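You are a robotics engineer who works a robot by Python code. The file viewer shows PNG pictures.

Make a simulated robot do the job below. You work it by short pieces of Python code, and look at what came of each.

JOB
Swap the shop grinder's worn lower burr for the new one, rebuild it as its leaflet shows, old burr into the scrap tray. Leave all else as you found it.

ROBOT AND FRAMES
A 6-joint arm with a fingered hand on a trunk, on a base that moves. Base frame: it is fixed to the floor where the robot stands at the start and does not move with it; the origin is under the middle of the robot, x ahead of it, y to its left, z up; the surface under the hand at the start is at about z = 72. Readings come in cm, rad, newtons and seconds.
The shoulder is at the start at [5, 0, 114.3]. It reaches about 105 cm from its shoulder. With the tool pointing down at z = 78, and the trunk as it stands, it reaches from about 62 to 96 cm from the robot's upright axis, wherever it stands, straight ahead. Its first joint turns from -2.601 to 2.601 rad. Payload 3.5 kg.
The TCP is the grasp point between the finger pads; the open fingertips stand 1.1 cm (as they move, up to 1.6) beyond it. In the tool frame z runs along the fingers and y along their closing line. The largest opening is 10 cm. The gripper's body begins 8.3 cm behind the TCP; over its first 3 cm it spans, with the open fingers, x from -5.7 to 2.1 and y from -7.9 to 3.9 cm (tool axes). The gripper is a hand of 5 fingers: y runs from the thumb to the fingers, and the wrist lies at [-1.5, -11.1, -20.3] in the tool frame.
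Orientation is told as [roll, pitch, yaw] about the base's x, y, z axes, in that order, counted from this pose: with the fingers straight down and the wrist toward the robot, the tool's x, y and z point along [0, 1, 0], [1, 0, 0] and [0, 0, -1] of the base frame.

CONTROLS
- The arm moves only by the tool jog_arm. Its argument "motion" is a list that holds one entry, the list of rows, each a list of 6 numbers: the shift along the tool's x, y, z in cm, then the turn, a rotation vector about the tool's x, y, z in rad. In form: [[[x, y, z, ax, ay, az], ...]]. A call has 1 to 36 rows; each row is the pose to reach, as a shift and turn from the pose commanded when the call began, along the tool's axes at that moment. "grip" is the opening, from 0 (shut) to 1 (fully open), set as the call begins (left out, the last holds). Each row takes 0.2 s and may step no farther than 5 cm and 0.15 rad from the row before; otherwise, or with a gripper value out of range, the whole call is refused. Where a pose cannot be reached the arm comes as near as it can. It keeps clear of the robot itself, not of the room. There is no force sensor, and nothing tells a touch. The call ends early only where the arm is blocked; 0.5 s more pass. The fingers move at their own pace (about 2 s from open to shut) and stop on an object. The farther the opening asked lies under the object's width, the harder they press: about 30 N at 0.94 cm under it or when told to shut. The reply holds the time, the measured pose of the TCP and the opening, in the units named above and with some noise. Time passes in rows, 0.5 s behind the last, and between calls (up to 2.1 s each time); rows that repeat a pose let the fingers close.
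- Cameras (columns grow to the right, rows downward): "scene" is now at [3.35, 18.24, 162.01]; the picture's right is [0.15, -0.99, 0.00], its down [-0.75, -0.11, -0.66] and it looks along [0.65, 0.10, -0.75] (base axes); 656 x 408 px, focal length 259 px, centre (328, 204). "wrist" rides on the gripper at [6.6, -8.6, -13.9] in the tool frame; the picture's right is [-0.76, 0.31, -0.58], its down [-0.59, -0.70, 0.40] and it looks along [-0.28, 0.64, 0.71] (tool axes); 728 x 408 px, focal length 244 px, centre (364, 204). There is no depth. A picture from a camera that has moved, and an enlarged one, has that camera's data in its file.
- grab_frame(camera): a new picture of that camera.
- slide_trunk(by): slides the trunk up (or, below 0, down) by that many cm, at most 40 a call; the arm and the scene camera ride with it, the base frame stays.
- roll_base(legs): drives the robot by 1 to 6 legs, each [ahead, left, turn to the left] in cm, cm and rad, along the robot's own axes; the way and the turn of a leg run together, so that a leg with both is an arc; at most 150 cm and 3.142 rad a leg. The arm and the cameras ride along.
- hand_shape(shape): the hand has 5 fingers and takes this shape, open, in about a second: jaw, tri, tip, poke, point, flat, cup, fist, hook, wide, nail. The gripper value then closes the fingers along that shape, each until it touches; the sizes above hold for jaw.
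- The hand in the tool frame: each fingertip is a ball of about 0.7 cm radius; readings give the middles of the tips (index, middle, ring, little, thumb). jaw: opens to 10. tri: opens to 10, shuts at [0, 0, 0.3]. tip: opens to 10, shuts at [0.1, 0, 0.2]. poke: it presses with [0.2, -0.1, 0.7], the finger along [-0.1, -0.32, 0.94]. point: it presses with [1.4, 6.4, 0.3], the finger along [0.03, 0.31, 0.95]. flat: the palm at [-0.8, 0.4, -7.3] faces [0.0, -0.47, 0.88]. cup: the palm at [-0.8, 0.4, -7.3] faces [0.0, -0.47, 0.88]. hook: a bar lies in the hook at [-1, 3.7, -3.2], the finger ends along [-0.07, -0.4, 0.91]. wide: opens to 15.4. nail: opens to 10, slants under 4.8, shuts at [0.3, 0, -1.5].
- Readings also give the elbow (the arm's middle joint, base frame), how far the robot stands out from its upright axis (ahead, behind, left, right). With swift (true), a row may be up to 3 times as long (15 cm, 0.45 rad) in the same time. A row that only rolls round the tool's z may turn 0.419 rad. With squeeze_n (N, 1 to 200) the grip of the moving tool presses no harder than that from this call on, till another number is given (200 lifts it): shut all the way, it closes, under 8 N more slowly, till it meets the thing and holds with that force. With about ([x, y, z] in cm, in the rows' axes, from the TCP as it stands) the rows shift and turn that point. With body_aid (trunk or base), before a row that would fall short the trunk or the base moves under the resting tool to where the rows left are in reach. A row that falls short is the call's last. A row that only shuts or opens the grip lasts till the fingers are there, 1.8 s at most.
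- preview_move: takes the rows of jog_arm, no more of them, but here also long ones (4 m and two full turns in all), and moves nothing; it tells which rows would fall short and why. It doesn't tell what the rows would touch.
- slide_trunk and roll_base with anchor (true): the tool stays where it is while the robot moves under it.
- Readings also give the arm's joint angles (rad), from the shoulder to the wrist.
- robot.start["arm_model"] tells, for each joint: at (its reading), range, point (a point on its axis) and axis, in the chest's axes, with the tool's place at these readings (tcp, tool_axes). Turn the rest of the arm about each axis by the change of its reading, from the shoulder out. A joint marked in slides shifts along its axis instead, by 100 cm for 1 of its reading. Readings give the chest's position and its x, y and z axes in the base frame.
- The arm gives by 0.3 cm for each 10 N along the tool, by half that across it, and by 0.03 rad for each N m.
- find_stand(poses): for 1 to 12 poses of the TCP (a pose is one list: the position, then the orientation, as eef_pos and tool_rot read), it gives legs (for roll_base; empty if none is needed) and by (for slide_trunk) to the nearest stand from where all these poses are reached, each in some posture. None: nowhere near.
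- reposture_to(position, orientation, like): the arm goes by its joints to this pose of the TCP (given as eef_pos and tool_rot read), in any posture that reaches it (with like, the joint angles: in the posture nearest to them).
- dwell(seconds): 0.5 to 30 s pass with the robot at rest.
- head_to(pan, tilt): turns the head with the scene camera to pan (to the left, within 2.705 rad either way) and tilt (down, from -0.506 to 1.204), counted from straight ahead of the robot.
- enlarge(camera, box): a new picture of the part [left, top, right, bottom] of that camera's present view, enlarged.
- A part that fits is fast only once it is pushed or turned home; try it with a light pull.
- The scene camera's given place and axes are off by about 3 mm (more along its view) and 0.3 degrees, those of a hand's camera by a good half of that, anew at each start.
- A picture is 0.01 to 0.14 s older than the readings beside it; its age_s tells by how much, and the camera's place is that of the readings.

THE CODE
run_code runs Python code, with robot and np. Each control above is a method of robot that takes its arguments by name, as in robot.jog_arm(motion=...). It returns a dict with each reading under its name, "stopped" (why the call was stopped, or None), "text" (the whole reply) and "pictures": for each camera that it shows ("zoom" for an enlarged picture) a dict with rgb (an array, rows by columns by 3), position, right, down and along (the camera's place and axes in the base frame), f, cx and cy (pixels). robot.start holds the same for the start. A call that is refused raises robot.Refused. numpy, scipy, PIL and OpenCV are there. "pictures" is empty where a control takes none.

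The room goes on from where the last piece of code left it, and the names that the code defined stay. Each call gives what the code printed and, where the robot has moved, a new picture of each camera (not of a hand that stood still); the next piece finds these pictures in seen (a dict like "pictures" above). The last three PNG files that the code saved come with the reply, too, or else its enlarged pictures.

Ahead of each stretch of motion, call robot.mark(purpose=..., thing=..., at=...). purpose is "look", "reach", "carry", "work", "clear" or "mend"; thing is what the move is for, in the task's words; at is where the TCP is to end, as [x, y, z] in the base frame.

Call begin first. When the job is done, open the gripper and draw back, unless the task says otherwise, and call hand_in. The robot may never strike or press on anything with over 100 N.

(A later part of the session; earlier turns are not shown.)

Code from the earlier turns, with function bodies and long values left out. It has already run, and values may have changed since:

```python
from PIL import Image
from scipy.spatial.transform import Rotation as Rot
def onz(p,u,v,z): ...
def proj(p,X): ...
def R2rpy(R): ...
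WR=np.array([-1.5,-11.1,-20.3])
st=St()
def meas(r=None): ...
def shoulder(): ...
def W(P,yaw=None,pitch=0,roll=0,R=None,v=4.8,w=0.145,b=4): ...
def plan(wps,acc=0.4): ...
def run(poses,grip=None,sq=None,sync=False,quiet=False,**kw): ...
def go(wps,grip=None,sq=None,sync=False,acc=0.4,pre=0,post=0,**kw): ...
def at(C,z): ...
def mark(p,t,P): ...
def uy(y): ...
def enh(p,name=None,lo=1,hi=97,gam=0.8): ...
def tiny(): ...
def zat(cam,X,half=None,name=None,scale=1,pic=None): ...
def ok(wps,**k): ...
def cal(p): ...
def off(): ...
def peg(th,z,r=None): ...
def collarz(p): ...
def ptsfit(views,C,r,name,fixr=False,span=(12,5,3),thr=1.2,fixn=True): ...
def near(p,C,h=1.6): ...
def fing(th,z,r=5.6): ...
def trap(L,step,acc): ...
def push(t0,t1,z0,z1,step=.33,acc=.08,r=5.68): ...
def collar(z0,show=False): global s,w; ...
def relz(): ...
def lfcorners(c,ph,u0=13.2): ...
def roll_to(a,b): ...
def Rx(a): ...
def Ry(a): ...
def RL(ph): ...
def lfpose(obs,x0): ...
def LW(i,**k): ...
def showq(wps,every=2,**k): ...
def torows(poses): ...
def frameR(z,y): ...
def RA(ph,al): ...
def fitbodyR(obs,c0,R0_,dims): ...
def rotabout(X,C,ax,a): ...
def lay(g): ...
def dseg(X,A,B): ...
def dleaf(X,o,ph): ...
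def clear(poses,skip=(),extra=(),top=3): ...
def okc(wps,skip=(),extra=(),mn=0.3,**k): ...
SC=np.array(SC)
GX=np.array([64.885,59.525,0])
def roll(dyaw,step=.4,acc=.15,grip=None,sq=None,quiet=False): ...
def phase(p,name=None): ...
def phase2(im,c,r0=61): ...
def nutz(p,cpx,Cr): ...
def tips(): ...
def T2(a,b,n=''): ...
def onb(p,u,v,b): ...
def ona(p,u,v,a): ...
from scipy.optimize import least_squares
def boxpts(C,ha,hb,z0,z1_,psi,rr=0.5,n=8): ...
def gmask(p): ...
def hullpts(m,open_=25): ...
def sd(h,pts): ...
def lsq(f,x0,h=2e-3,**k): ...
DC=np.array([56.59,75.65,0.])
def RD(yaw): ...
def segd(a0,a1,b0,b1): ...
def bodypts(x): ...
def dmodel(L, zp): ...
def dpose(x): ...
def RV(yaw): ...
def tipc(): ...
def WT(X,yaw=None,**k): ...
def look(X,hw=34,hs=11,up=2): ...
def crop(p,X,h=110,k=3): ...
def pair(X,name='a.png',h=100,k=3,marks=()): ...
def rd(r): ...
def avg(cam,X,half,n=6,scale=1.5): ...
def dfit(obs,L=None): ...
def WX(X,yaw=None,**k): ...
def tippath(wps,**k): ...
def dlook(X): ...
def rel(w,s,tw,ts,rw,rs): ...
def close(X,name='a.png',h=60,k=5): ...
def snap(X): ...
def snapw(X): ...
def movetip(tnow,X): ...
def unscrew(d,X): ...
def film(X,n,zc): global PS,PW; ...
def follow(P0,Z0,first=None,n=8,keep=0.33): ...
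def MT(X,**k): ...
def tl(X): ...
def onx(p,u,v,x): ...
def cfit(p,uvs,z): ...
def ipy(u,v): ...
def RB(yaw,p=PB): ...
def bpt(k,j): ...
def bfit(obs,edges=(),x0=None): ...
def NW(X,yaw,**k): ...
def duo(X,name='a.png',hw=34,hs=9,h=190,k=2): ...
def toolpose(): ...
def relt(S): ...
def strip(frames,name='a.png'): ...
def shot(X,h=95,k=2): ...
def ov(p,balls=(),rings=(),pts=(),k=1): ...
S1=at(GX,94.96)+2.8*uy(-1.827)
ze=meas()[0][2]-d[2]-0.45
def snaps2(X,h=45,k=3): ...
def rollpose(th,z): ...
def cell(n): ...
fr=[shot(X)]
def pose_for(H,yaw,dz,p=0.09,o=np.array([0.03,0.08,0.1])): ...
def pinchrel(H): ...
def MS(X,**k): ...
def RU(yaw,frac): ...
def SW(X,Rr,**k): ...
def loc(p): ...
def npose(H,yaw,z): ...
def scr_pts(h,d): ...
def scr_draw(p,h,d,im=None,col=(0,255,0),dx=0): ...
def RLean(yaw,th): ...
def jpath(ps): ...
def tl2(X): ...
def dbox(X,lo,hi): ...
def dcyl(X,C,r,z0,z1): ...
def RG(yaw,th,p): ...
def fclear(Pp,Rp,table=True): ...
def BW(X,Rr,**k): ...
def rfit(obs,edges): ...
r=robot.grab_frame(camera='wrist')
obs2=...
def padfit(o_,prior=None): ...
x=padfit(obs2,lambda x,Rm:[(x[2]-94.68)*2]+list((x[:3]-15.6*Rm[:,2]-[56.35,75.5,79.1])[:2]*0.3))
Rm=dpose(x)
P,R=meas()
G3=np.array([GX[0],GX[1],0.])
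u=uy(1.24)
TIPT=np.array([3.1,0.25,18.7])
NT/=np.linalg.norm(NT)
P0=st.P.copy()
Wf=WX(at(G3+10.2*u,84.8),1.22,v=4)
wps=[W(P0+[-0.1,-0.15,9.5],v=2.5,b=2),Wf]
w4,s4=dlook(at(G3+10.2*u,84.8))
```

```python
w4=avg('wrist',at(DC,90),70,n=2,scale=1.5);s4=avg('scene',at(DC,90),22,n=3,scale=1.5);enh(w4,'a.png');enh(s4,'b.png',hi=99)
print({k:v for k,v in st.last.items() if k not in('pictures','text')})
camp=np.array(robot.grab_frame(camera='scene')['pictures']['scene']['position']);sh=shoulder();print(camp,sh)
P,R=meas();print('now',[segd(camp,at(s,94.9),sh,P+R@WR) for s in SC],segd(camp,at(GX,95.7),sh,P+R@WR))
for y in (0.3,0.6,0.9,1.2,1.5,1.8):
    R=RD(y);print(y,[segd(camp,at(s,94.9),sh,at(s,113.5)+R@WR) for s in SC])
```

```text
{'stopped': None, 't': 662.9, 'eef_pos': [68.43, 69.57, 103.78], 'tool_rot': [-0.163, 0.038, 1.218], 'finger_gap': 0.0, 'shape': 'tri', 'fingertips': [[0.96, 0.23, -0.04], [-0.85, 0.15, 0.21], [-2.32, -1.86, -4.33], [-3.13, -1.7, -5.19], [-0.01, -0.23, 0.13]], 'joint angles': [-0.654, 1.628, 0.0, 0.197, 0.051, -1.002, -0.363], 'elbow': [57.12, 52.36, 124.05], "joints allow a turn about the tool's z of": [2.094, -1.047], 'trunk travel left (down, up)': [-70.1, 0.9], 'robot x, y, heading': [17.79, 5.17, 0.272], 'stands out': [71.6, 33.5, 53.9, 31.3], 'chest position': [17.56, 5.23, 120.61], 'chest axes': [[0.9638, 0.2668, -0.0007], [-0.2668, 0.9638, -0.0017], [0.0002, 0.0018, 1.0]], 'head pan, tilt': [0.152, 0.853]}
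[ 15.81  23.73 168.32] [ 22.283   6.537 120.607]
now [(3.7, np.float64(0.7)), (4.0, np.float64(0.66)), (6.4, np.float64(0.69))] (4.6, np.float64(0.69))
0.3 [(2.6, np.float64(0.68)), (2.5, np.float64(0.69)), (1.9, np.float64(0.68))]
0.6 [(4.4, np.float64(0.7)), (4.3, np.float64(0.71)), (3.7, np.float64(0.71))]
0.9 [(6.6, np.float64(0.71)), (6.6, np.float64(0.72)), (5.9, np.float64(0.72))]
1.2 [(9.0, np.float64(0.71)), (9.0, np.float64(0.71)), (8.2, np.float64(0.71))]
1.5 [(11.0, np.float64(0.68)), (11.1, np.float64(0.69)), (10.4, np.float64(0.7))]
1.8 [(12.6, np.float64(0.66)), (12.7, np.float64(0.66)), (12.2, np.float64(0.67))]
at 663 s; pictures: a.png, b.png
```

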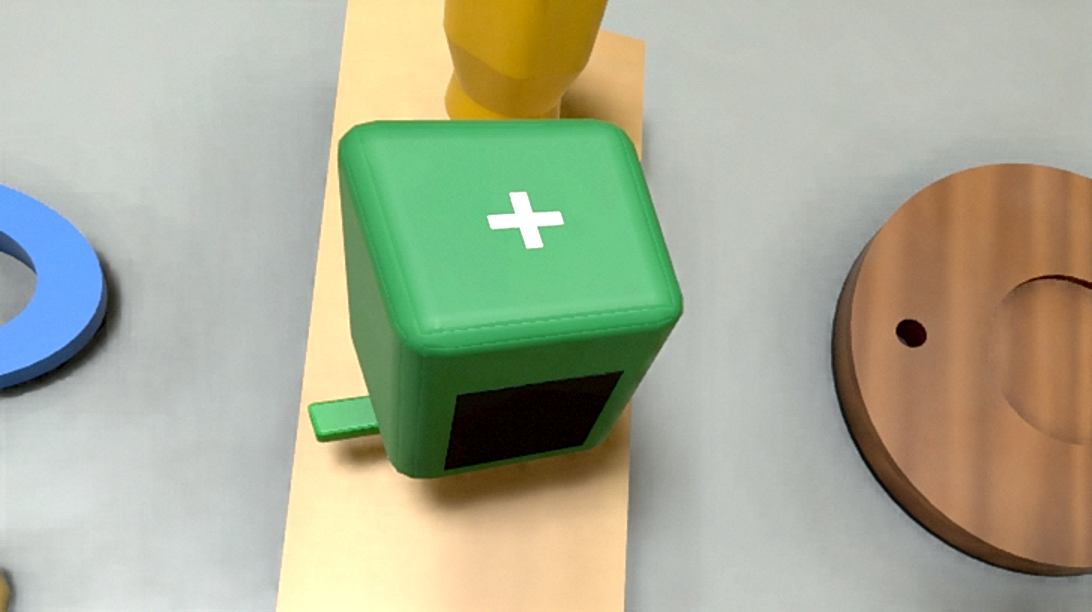

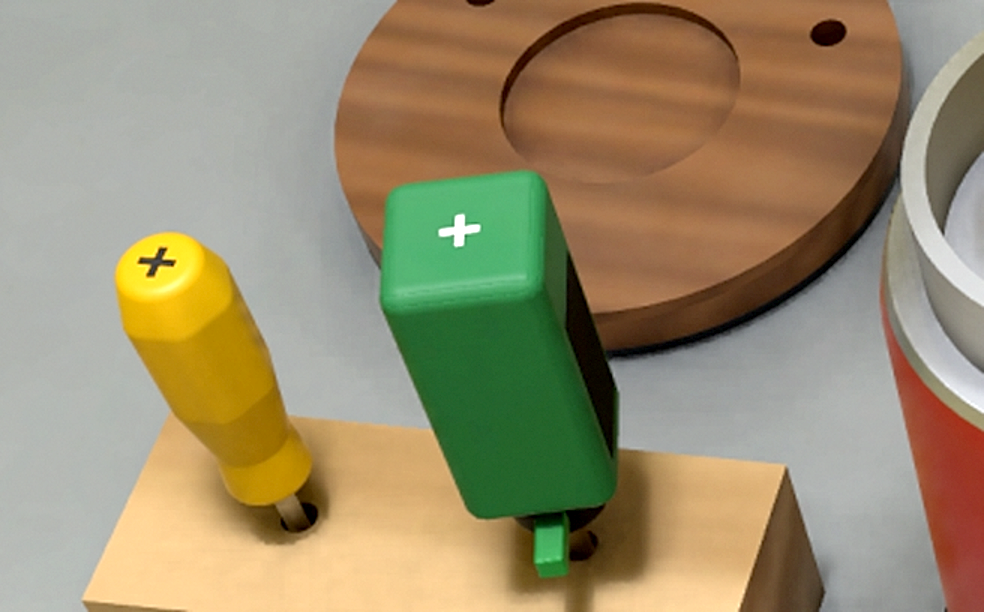

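```python
top=T2((w4,526,219),(s4,459,230),'plus')
obs2=[(w4,(-1.3,-2.05,-3.05),(457,395)),(w4,(1.3,-2.05,-3.05),(624,371)),(w4,(-1.3,-2.05,-9.45),(444,469)),(w4,(1.3,-2.05,-9.45),(583,445)),(w4,(0,0,0),(526,219))]
x=padfit(obs2,lambda x,Rm:[(x[2]-94.68)*2]+list((x[:3]-15.6*Rm[:,2]-[56.35,75.5,79.1])[:2]*0.3));Rm=dpose(x);print('grip level',x[:3]-3.05*Rm[:,2])
for p,uvs in ((w4,[(352,135),(625,128),(675,305),(412,335)]),(s4,[(393,186),(542,170),(541,285),(386,297)])):
    X=[onz(p,*uv,top[2]-0.15) for uv in uvs];print([round(float(np.arctan2(*(X[(i+1)%4]-X[i])[1::-1])%(np.pi/2)),3) for i in range(4)],np.mean(X,0))
tiny()
```

```text
plus [56.06 74.86 94.85] ab [74.01 57.18 94.85] [0.06 0.06]
[56.049 74.966 94.682  0.029 -0.02   0.582] res 0.05 top in tool [14.774  1.131  6.753] down in tool [0.153 0.072 0.986] e1 in tool [-0.596  0.802  0.034] tip [56.487 75.606 72.616]
grip level [56.11  75.054 91.634]
[0.621, 0.553, 0.598, 0.578] [56.06  74.894 94.697]
[0.564, 0.611, 0.521, 0.596] [56.118 74.659 94.697]
at 663 s; pictures: t.png
```

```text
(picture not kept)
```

```python
O=np.array([0.2,0.05,-0.3]);Rg=RD(0.59)
T=np.array([56.15,75.13,91.62])+0.06*Rg[:,0]-O
mark('mend','cordless screwdriver',T)
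wps=[W(T+[0.1,-0.1,7.0],R=Rg,v=2.8,b=2.5),W(T,R=Rg,v=2.5)]
ps=plan(wps);print(len(ps));print([np.round(p[0],1) for p in ps]);assert ok(wps)
go(wps,grip=0.62);tips()
e=meas()[0]-(T+O);print(e)
run([(st.P,st.R)],grip=0,sq=28);tips()
w4=avg('wrist',at(DC,90),100,n=1,scale=1.3);enh(w4,'a.png')
```

```text
10
[array([ 67.7,  69.7, 103.8]), array([ 66.2,  70.4, 103.2]), array([ 63.9,  71.4, 102.3]), array([ 61.7,  72.4, 101.3]), array([ 59.4,  73.5, 100.4]), array([57.2, 74.5, 99.4]), array([56.1, 75. , 97.4]), array([56. , 75.1, 95. ]), array([55.9, 75.1, 92.8]), array([55.9, 75.1, 91.9])]
t 665.4 n 10 stop None pos [56.06 75.36 91.4 ] rpy [-0.157, 0.005, 0.59] gap 6.02 err [ 0.143  0.231 -0.511] [-0.009  0.     0.   ]
   tips [0.86, 3.8, 0.34] [-0.93, 3.77, 0.39] [-0.02, -3.91, 0.26] gap 6.02
[-0.057  0.181 -0.211]
t 667.2 n 1 stop None pos [56.07 75.36 91.37] rpy [-0.157, 0.005, 0.59] gap 3.85 err [ 0.153  0.231 -0.541] [-0.009  0.     0.   ]
   tips [0.89, 2.63, 0.4] [-0.8, 2.55, 0.29] [0.13, -2.59, 0.26] gap 3.85
at 667 s; pictures: scene, wrist, a.png
```

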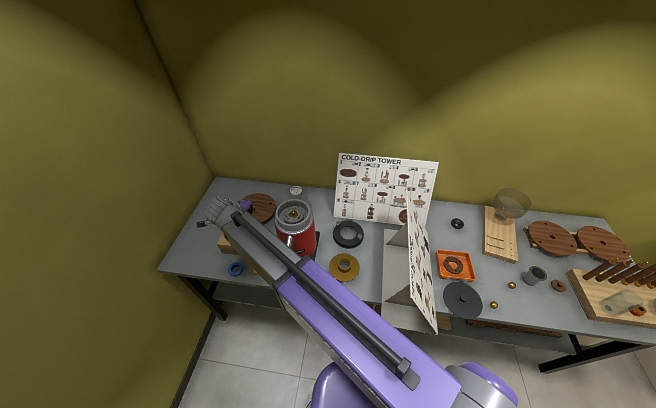

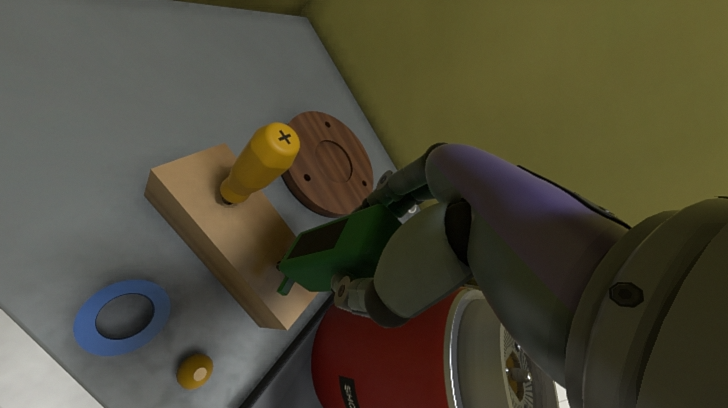

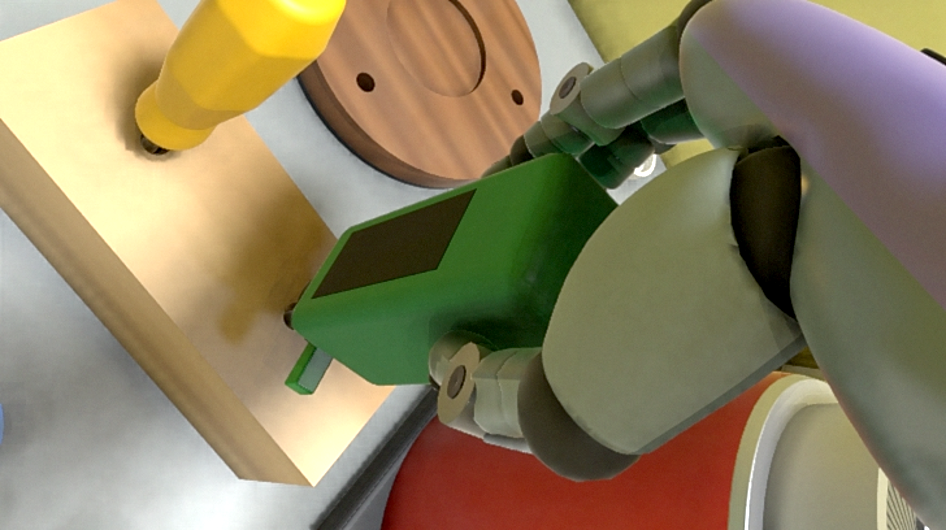

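```python
obs2=[(w4,(-1.3,2.05,-3.05),(437,269)),(w4,(1.3,2.05,-3.05),(475,189)),(w4,(-1.3,2.05,-9.45),(311,299)),(w4,(1.3,2.05,-9.45),(352,232))]
x=padfit(obs2,lambda x,Rm:[(x[2]-94.68)*2]+list((x[:3]-15.6*Rm[:,2]-[56.35,75.5,79.1])[:2]*0.3));Rm=dpose(x)
P,R=meas();TIPT=R.T@(x[:3]-22.08*Rm[:,2]-P);NT=R.T@-Rm[:,2];print(TIPT,NT);OT=np.array([0.2,0.1,-0.3])
assert abs(TIPT[0]-3)<0.7 and abs(TIPT[1])<0.8
P0=st.P.copy()
Wf=WX(at(G3+10.2*u,84.8),1.22,v=4)
wps=[W(P0+[-0.05,-0.1,9.5],v=2.5,b=2),Wf]
tippath(wps);assert ok(wps)
mark('carry','cordless screwdriver',Wf['P']);go(wps);tips()
w4,s4=dlook(at(G3+10.2*u,84.8))
```

```text
[56.142 74.947 94.679  0.033 -0.014  0.597] res 0.02 top in tool [-0.895 -0.186 -3.208] down in tool [0.175 0.035 0.984] e1 in tool [ 0.001  0.999 -0.036] tip [56.459 75.676 72.613]
[ 2.978  0.593 18.516] [0.175 0.035 0.984]
[18.2 73.7] [18.2 75.8] [18.2 78.1] [18.2 80.4] [17.5 82.4] [15.7 82.9] [13.7 83.4] [11.9 83.9] [10.7 84.4] [10.3 84.7] [10.2 84.8] 
t 669.8 n 11 stop None pos [ 67.87  69.55 103.65] rpy [-0.178, 0.041, 1.219] gap 3.29 err [ 0.147  0.304 -0.21 ] [-0.006  0.001 -0.   ]
   tips [0.85, 2.65, 0.41] [-0.9, 2.5, 0.38] [0.13, -2.55, 0.3] gap 3.29
at 670 s; pictures: scene, wrist, b.png, c.png
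```

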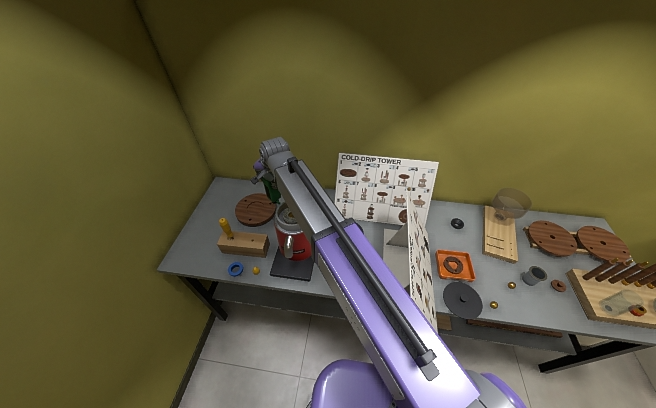

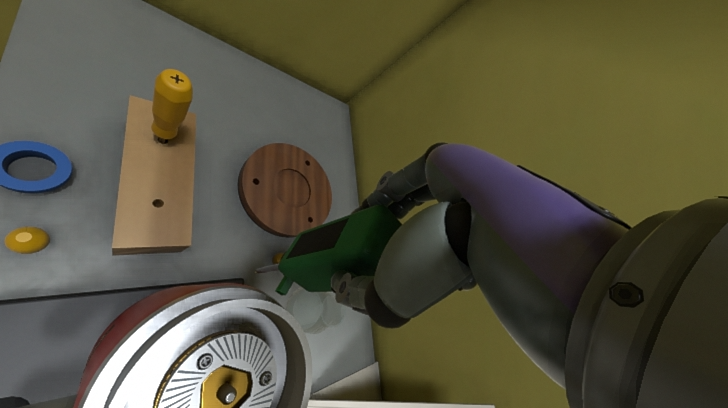

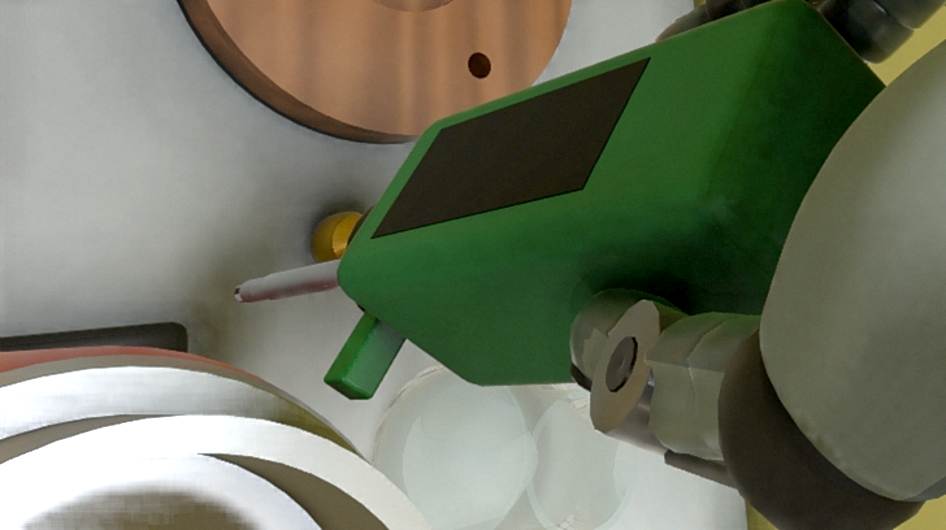

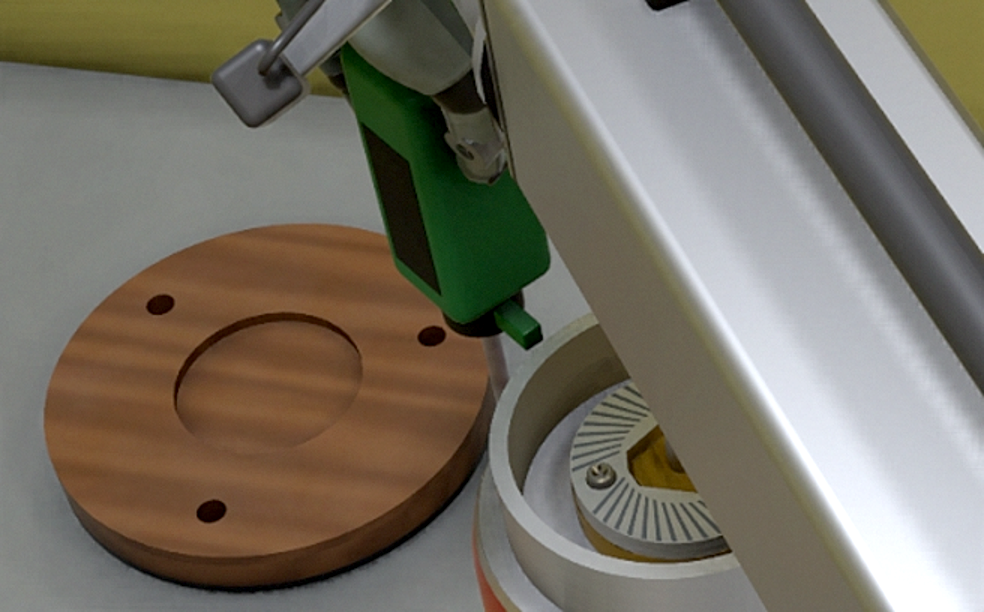

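```python
x=dfit([(w4,'bf',(371,238)),(w4,'bb',(440,130)),(w4,'tb',(651,57)),(w4,'tf',(584,189)),(w4,'tip',(236,294)),(s4,'bf',(442,296)),(s4,'bb',(397,254)),(s4,'tb',(361,121)),(s4,'tf',(407,160))]);Rm=dpose(x)
for a,b in (((325,378),(528,331)),((355,394),(543,324)),((370,398),(542,340))):
    X=T2((w4,*a),(s4,*b),'tab');print('   in driver',Rm.T@(X-x[:3]),'r',np.linalg.norm(X[:2]-GX[:2]))
for zz in (-11.3,-12,-22.08):
    X=x[:3]+Rm@[0,0,zz];print(zz,X,'r',np.linalg.norm(X[:2]-GX[:2]),'az',np.arctan2(*(X[:2]-GX[:2])[::-1]))
tiny()
```

```text
[ 68.095  69.362 106.889  -0.007   0.003   1.195] res 0.05 top in tool [-0.844 -0.232 -3.132] down in tool [0.177 0.034 0.984] e1 in tool [-0.03   0.999 -0.029] tip [68.037 69.21  84.809]
tab [66.48 66.43 95.69] ab [81.8  46.27 95.69] [0.25 0.25]
   in driver [ -3.241   0.428 -11.225] r 7.084220831747602
tab [67.25 66.29 95.37] ab [82.5  45.93 95.37] [0.19 0.19]
   in driver [ -3.084  -0.34  -11.546] r 7.165115750045668
tab [67.68 66.45 94.4 ] ab [82.96 45.97 94.4 ] [0.17 0.17]
   in driver [ -2.768  -0.684 -12.506] r 7.468700398322703
-11.3 [68.066 69.284 95.589] r 10.264405503772318 az 1.2557390842940868
-12 [68.064 69.279 94.889] r 10.259279109278337 az 1.2557647993704955
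-22.08 [68.037 69.21  84.809] r 10.185459786616748 az 1.256137966587456
at 670 s; pictures: t.png
```

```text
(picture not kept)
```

```python
P,R=meas();TIPT=R.T@(x[:3]-22.08*Rm[:,2]-P);NT=R.T@-Rm[:,2]
tnow=x[:3]-22.08*Rm[:,2];u=uy(1.24)
wpre=cal(zat('wrist',tnow+[0,0,10.5],half=34,scale=1.3))
T=st.P-2.2*u
mark('work','screwdriver direction slide',T)
go([W(T,v=0.6)]);tips()
w3=cal(zat('wrist',tnow+[0,0,10.5]-2.2*u,half=34,scale=1.3))
Image.fromarray(np.vstack([enh(wpre)['rgb'],enh(w3)['rgb']])).save('a.png')
w4,s4=dlook(tnow-2.2*u)
```

```text
t 671.1 n 5 stop None pos [ 67.2   67.43 103.63] rpy [-0.179, 0.036, 1.218] gap 3.25 err [ 0.192  0.264 -0.23 ] [-0.002 -0.002 -0.001]
   tips [0.85, 2.65, 0.41] [-0.9, 2.5, 0.38] [-0.04, -2.47, 0.38] gap 3.25
at 671 s; pictures: scene, wrist, a.png, b.png, c.png
```

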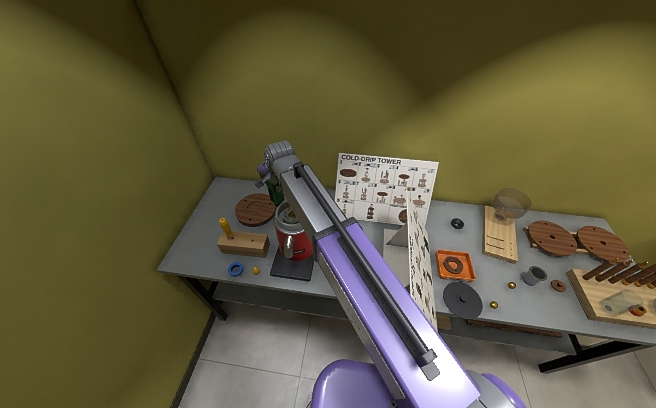

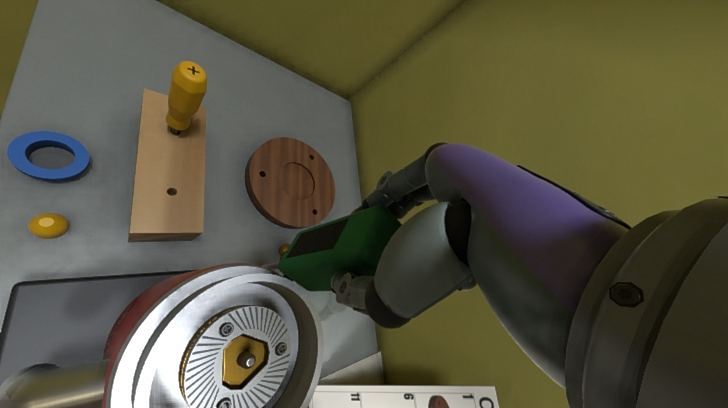

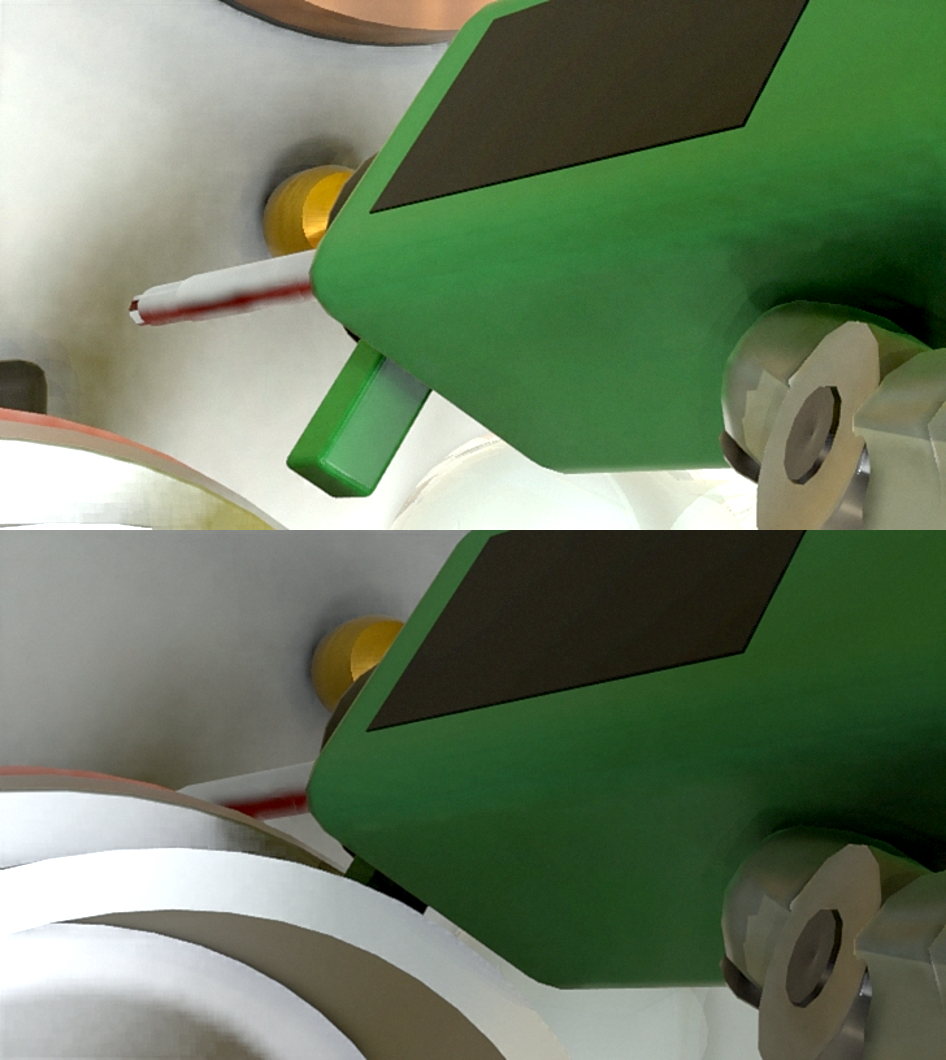

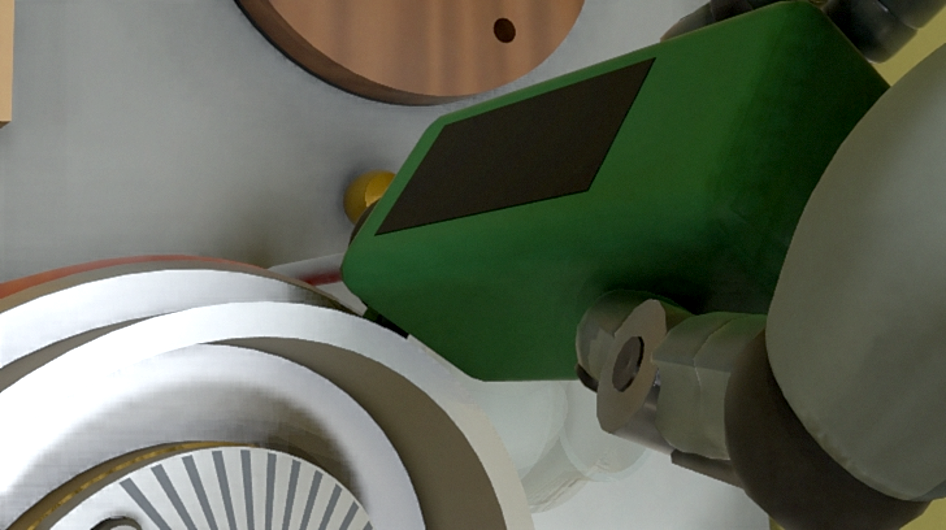

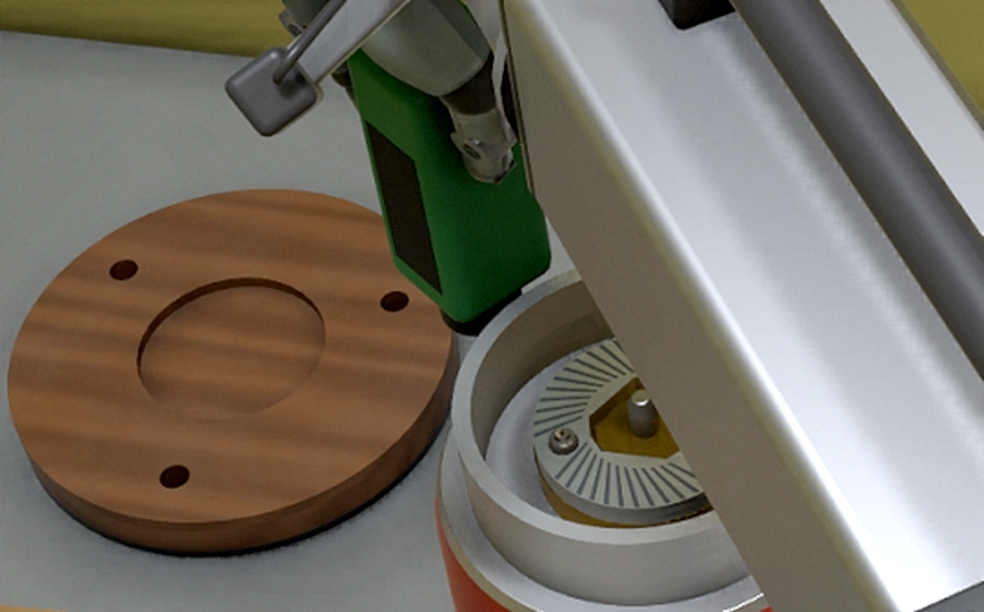

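```python
P,R=meas();tnow=P+R@TIPT;print(tnow)
wps=[MT(at(G3+9.2*u,85.8),v=2,b=1),MT(at(G3+9.2*u,98.2),b=1.6),MT(at(SC[0],97.9),v=4,b=1.5),MT(at(SC[0],95.7),v=2)]
def tp_(wps):
    for P,R in plan(wps): X=P-st.P+tnow;print(np.round([np.linalg.norm(X[:2]-GX[:2]),X[2]],1),end=' ')
    print()
tp_(wps);assert ok(wps)
mark('reach','burr screw',wps[-1]['P']);go(wps);tips()
w,s=pair(at(SC[0],95.2),h=100,k=3);w4,s4=dlook(at(SC[0],95.7))
```

```text
[67.417 67.172 84.789]
[ 8.7 85.4] [ 9.2 87.6] [ 9.2 91.7] [ 9.2 96.4] [ 6.5 98.1] [ 3.5 98. ] [ 2.8 96.6] [ 2.8 95.7] 
t 673.2 n 8 stop None pos [ 67.29  60.58 114.41] rpy [-0.177, 0.038, 1.217] gap 3.23 err [ 0.109  0.298 -0.362] [-0.003  0.    -0.003]
   tips [0.85, 2.65, 0.41] [-0.9, 2.5, 0.38] [-0.04, -2.47, 0.38] gap 3.23
at 673 s; pictures: scene, wrist, a.png, b.png, c.png
```

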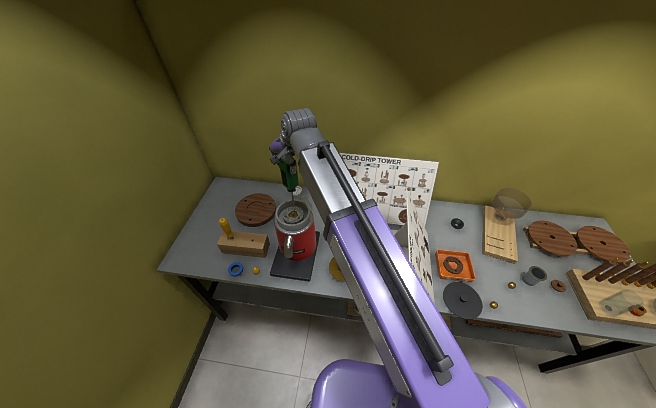

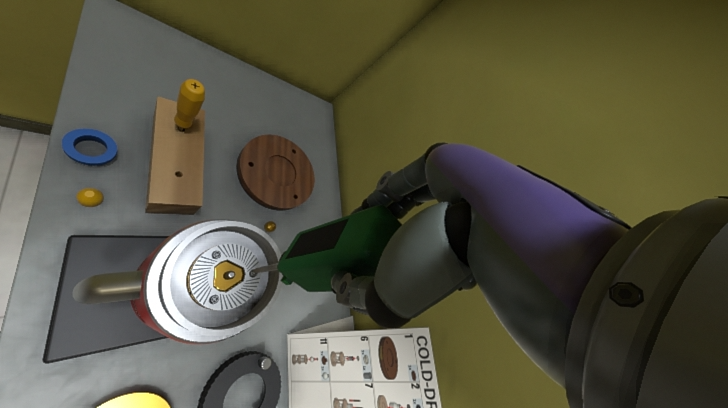

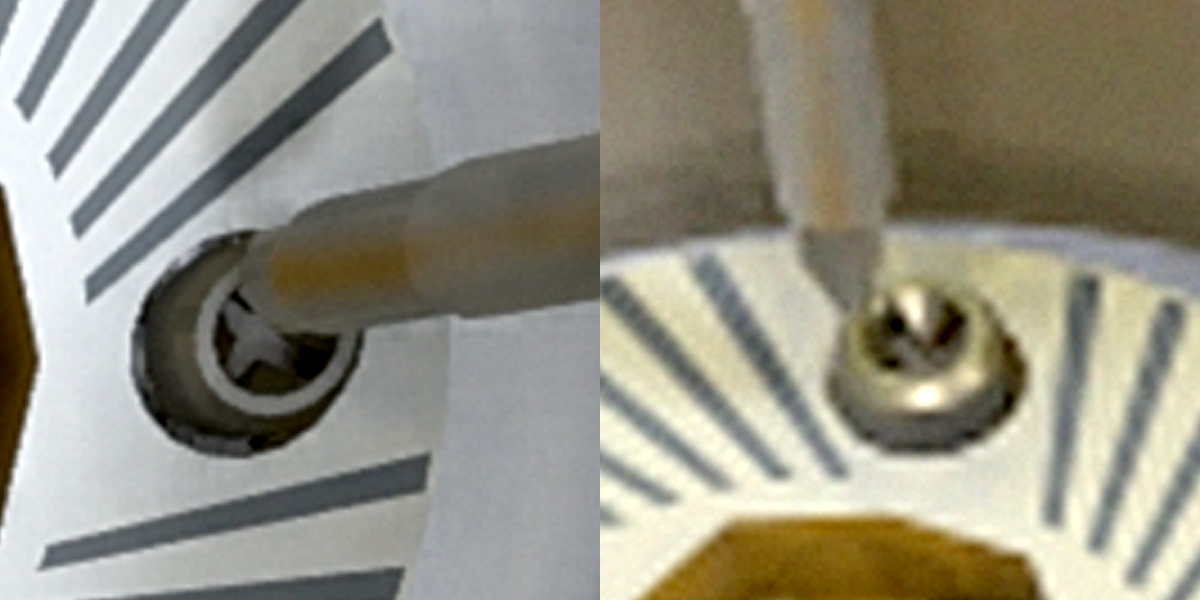

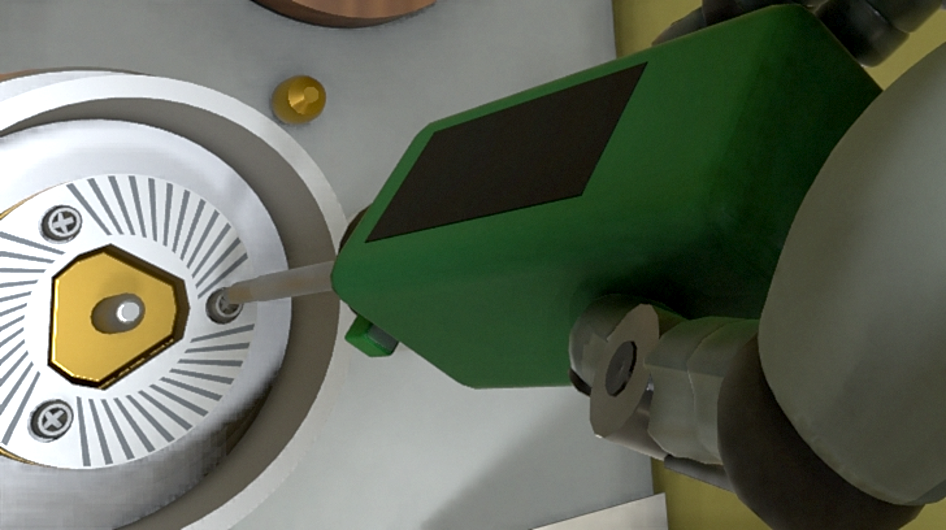

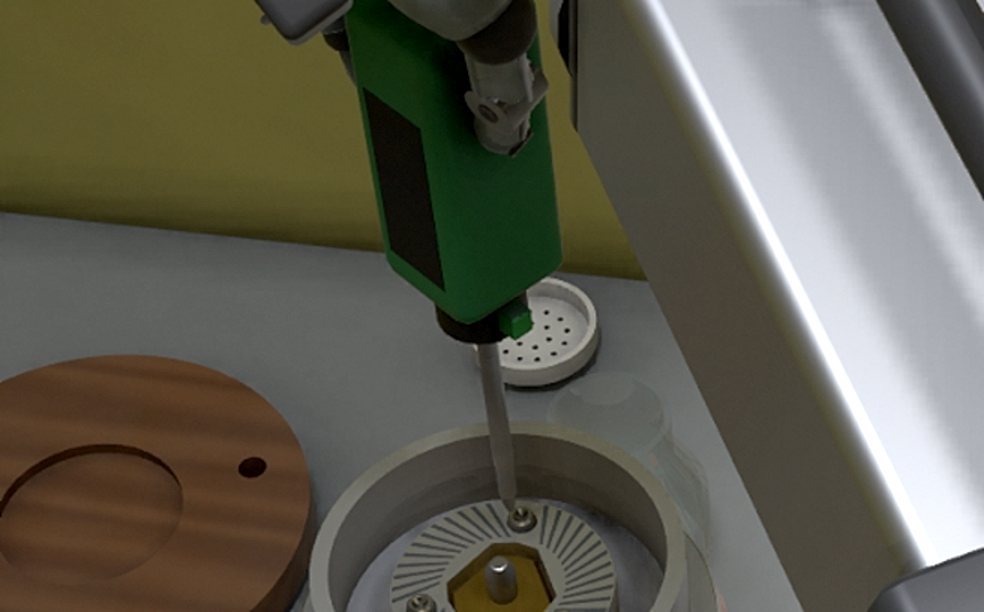

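```python
t_,r_=rel(w,s,(250,288),(853,312),(278,338),(918,328))
x=dfit([(w4,'bf',(365,242)),(w4,'bb',(434,133)),(w4,'tb',(648,62)),(w4,'tf',(582,195)),(w,'tip',(250,288)),(s4,'bf',(446,292)),(s4,'bb',(391,249)),(s4,'tb',(364,87)),(s4,'tf',(420,129)),(s,'tip',(853,312))])
wc,sc=close(at(SC[0],95.2),h=55,k=5)
```

```text
tip [67.2  60.28 95.55] ab [80.85 40.15 95.55] [0.03 0.03]
ring [67.54 60.14 95.12] ab [81.14 39.93 95.12] [0.02 0.02]
tip-ring [-0.34   0.136  0.431]
    [array([-0.28,  0.15,  0.28]), array([-0.33,  0.13,  0.43]), array([-0.39,  0.11,  0.58])]
    [array([-0.24,  0.22,  0.28]), array([-0.35,  0.14,  0.43]), array([-0.45,  0.07,  0.58])]
[ 67.595  60.46  117.573  -0.007   0.017   1.204] res 0.04 top in tool [-0.879 -0.127 -3.054] down in tool [0.189 0.025 0.982] e1 in tool [-0.017  1.    -0.022] tip [67.224 60.295 95.497]
at 673 s; pictures: a.png
```

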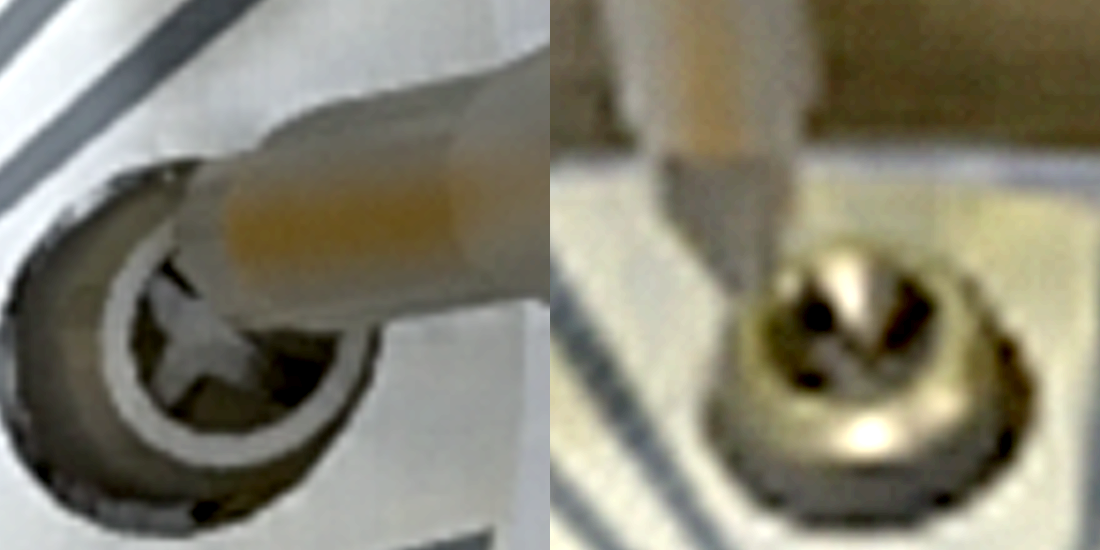

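```python
d=t_-r_;dR=Rot.from_rotvec([0.006,-0.015,0]).as_matrix()
T=t_+dR@(st.P-t_)-[d[0],d[1],0.15]
mark('reach','burr screw',T)
run([(T,dR@st.R)]*2);tips()
w,s=pair(at(SC[0],95.15),h=75,k=4)
```

```text
t 673.8 n 2 stop None pos [ 67.36  60.28 114.21] rpy [-0.185, 0.031, 1.217] gap 3.23 err [ 0.127  0.249 -0.409] [-0.005  0.006 -0.002]
   tips [0.85, 2.65, 0.41] [-0.9, 2.5, 0.38] [-0.04, -2.47, 0.38] gap 3.23
at 674 s; pictures: scene, wrist, a.png
```

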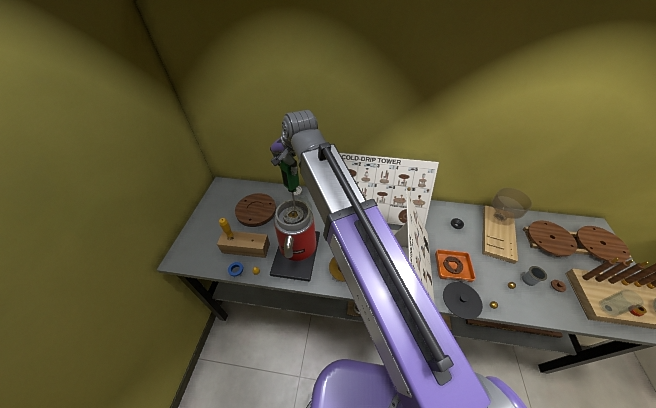

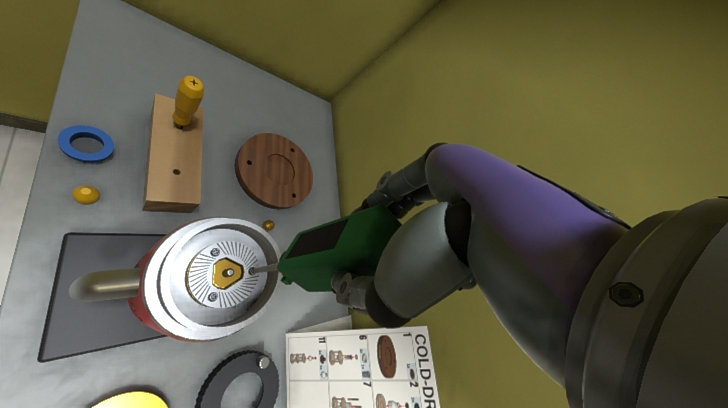

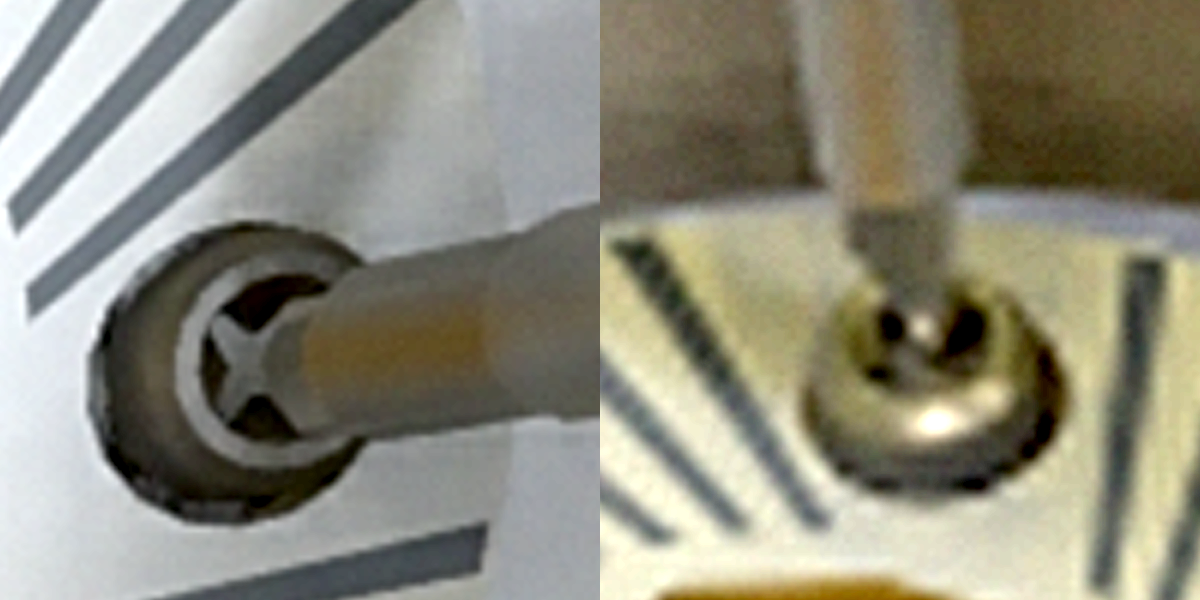

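```python
t_,r_=rel(w,s,(278,372),(912,312),(284,360),(922,335));d=t_-r_
assert np.linalg.norm(d[:2])<0.15
P0=st.P-0.6*np.array([d[0],d[1],0]);Ze=st.P[2]-d[2]-0.45;ze=meas()[0][2]-d[2]-0.45;print('engaged cmd z',Ze,'meas',ze)
mark('work','burr screw',at(P0,Ze-0.8))
S1=at(SC[0],94.9)
PS=robot.grab_frame(camera='scene')['pictures']['scene'];PW=robot.grab_frame(camera='wrist')['pictures']['wrist'];fr=[snaps2(S1)]
r=run([(at(P0,Ze+z),st.R) for z in (.35,.05,-.2,-.35,-.4,-.42,-.44)],quiet=True);rd(r)
PW=robot.grab_frame(camera='wrist')['pictures']['wrist'];fr.append(snaps2(S1))
z0=r['eef_pos'][2]
if r['fingertips'][4][0]<0.9 and z0<ze+0.15:
    r=run([(at(P0,Ze+z),st.R) for z in (-.48,-.5,-.52)],quiet=True);rd(r);fr.append(snaps2(S1))
strip(fr)
```

```text
tip [67.42 60.05 95.43] ab [81.   39.87 95.43] [0.07 0.07]
ring [67.56 60.13 95.1 ] ab [81.16 39.91 95.1 ] [0.06 0.06]
tip-ring [-0.136 -0.08   0.329]
    [array([-0.07, -0.07,  0.18]), array([-0.13, -0.09,  0.33]), array([-0.18, -0.11,  0.48])]
    [array([-0.04,  0.  ,  0.18]), array([-0.15, -0.07,  0.33]), array([-0.25, -0.15,  0.48])]
Traceback (most recent call last):
  File "code400", line 2, in <module>
    assert np.linalg.norm(d[:2])<0.15
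           ^^^^^^^^^^^^^^^^^^^^^^^^^^
AssertionError
at 674 s; pictures: none, as the robot has not moved
```

```python
d=np.array([-0.08,-0.07,0.24])
P0=st.P-np.array([d[0],d[1],0]);Ze=st.P[2]-d[2]-0.45;ze=meas()[0][2]-d[2]-0.45;print('engaged cmd z',Ze,'meas',ze)
mark('work','burr screw',at(P0,Ze-0.8))
S1=at(SC[0],94.9)
PS=robot.grab_frame(camera='scene')['pictures']['scene'];PW=robot.grab_frame(camera='wrist')['pictures']['wrist'];fr=[snaps2(S1)]
r=run([(at(P0,Ze+z),st.R) for z in (.55,.25,-.05,-.25,-.38,-.42,-.44)],quiet=True);rd(r)
PW=robot.grab_frame(camera='wrist')['pictures']['wrist'];fr.append(snaps2(S1))
z0=r['eef_pos'][2]
if r['fingertips'][4][0]<0.9 and z0<ze+0.15:
    r=run([(at(P0,Ze+z),st.R) for z in (-.48,-.5,-.52)],quiet=True);rd(r);fr.append(snaps2(S1))
strip(fr)
```

```text
engaged cmd z 113.9291129887488 meas 113.52
675.3 [67.36, 60.41, 113.54] [-0.187, 0.026, 1.214] 3.23 [0.85, 2.65, 0.41] [-0.9, 2.5, 0.38] [-0.04, -2.47, 0.38]
676.0 [67.36, 60.42, 113.54] [-0.187, 0.026, 1.214] 3.23 [0.85, 2.65, 0.41] [-0.9, 2.5, 0.38] [-0.04, -2.47, 0.38]
at 676 s; pictures: scene, wrist, a.png
```

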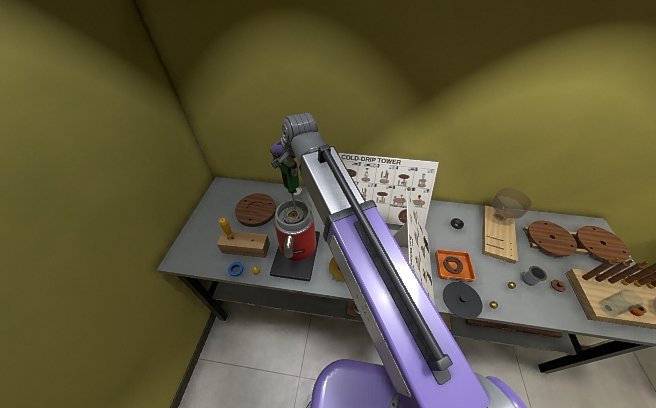

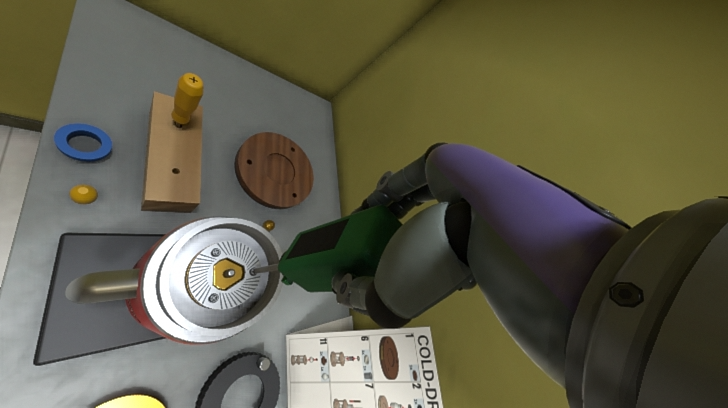

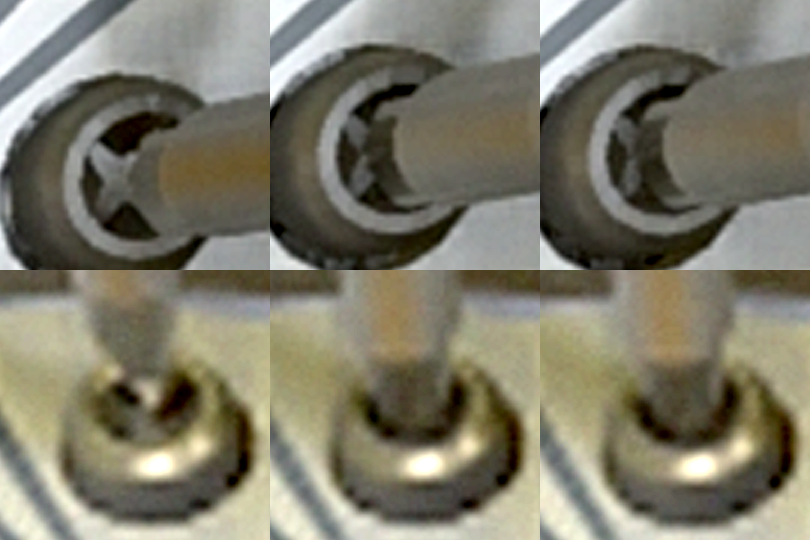

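```python
fr=fr[-1:]
zs=[113.54]
for i in range(2):
    zc=zs[-1]-0.3-0.04*i
    r=run([(at(P0,zc),st.R)]*3,quiet=True);rd(r);zs.append(r['eef_pos'][2]);fr.append(snaps2(S1));print('  cmd',zc)
    if abs(r['fingertips'][4][0])>0.9: break
strip(fr)
```

```text
676.7 [67.49, 60.28, 113.36] [-0.188, 0.027, 1.217] 3.26 [0.81, 2.49, 0.22] [-0.9, 2.5, 0.38] [-0.11, -2.45, 0.32]
  cmd 113.24000000000001
677.9 [67.51, 60.33, 113.39] [-0.189, 0.027, 1.217] 3.23 [0.97, 2.53, 0.27] [-0.69, 2.56, 0.37] [0.09, -2.49, 0.35]
  cmd 113.02
at 678 s; pictures: scene, wrist, a.png
```

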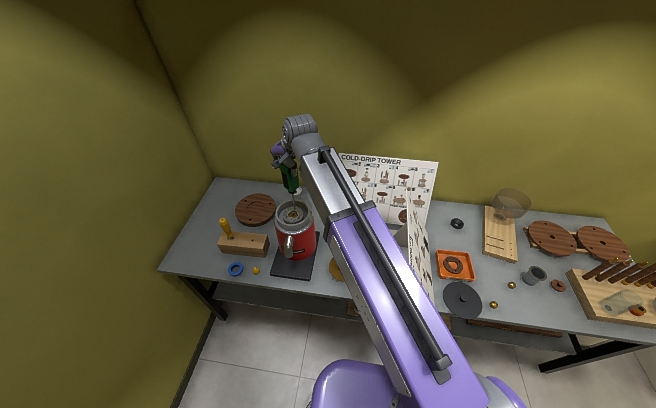

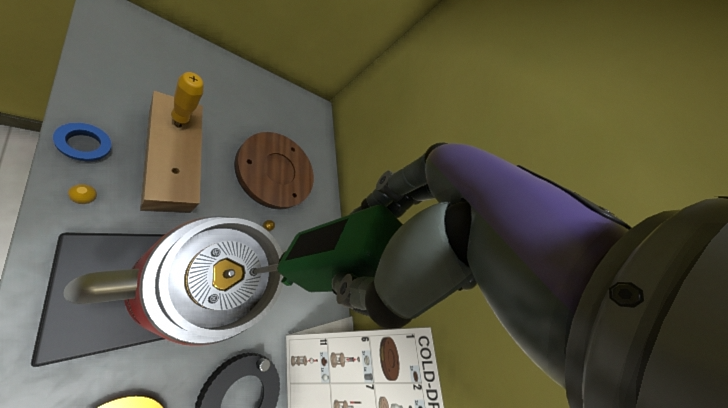

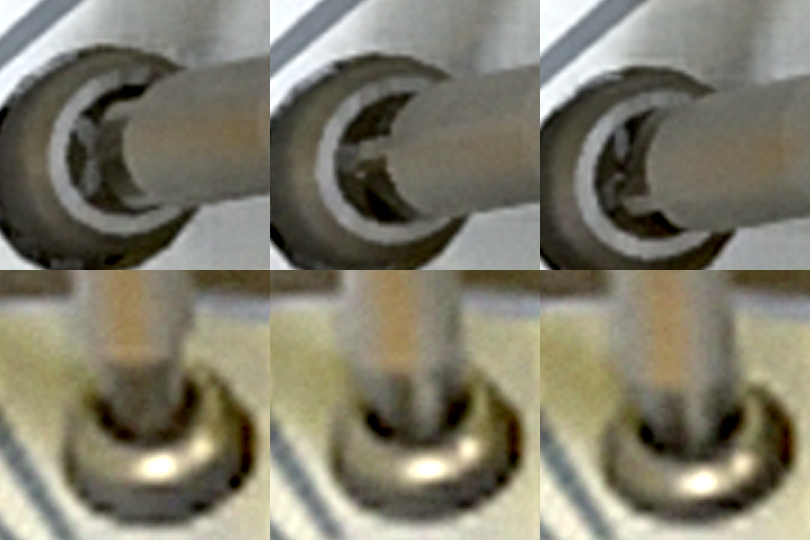

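```python
fr=fr[-1:]
for i in range(3):
    zc=min(st.P[2],zs[-1]-0.34)
    r=run([(at(P0,zc),st.R)]*3,quiet=True);rd(r);zs.append(r['eef_pos'][2]);fr.append(snaps2(S1));print('  cmd',zc)
    if abs(r['fingertips'][4][0])>0.9: break
strip(fr)
```

```text
681.2 [67.61, 60.29, 113.22] [-0.188, 0.031, 1.215] 3.24 [0.89, 2.47, 0.37] [-0.69, 2.56, 0.37] [0.12, -2.59, 0.31]
  cmd 113.02
682.8 [67.44, 60.45, 113.04] [-0.189, 0.023, 1.228] 3.04 [0.89, 2.29, 0.38] [-0.7, 2.49, 0.43] [-0.58, -2.59, 0.32]
  cmd 112.88
684.0 [67.42, 60.45, 113.08] [-0.19, 0.032, 1.22] 3.31 [0.73, 2.51, 0.29] [-0.87, 2.44, 0.29] [0.31, -2.63, 0.29]
  cmd 112.7
at 684 s; pictures: scene, wrist, a.png
```

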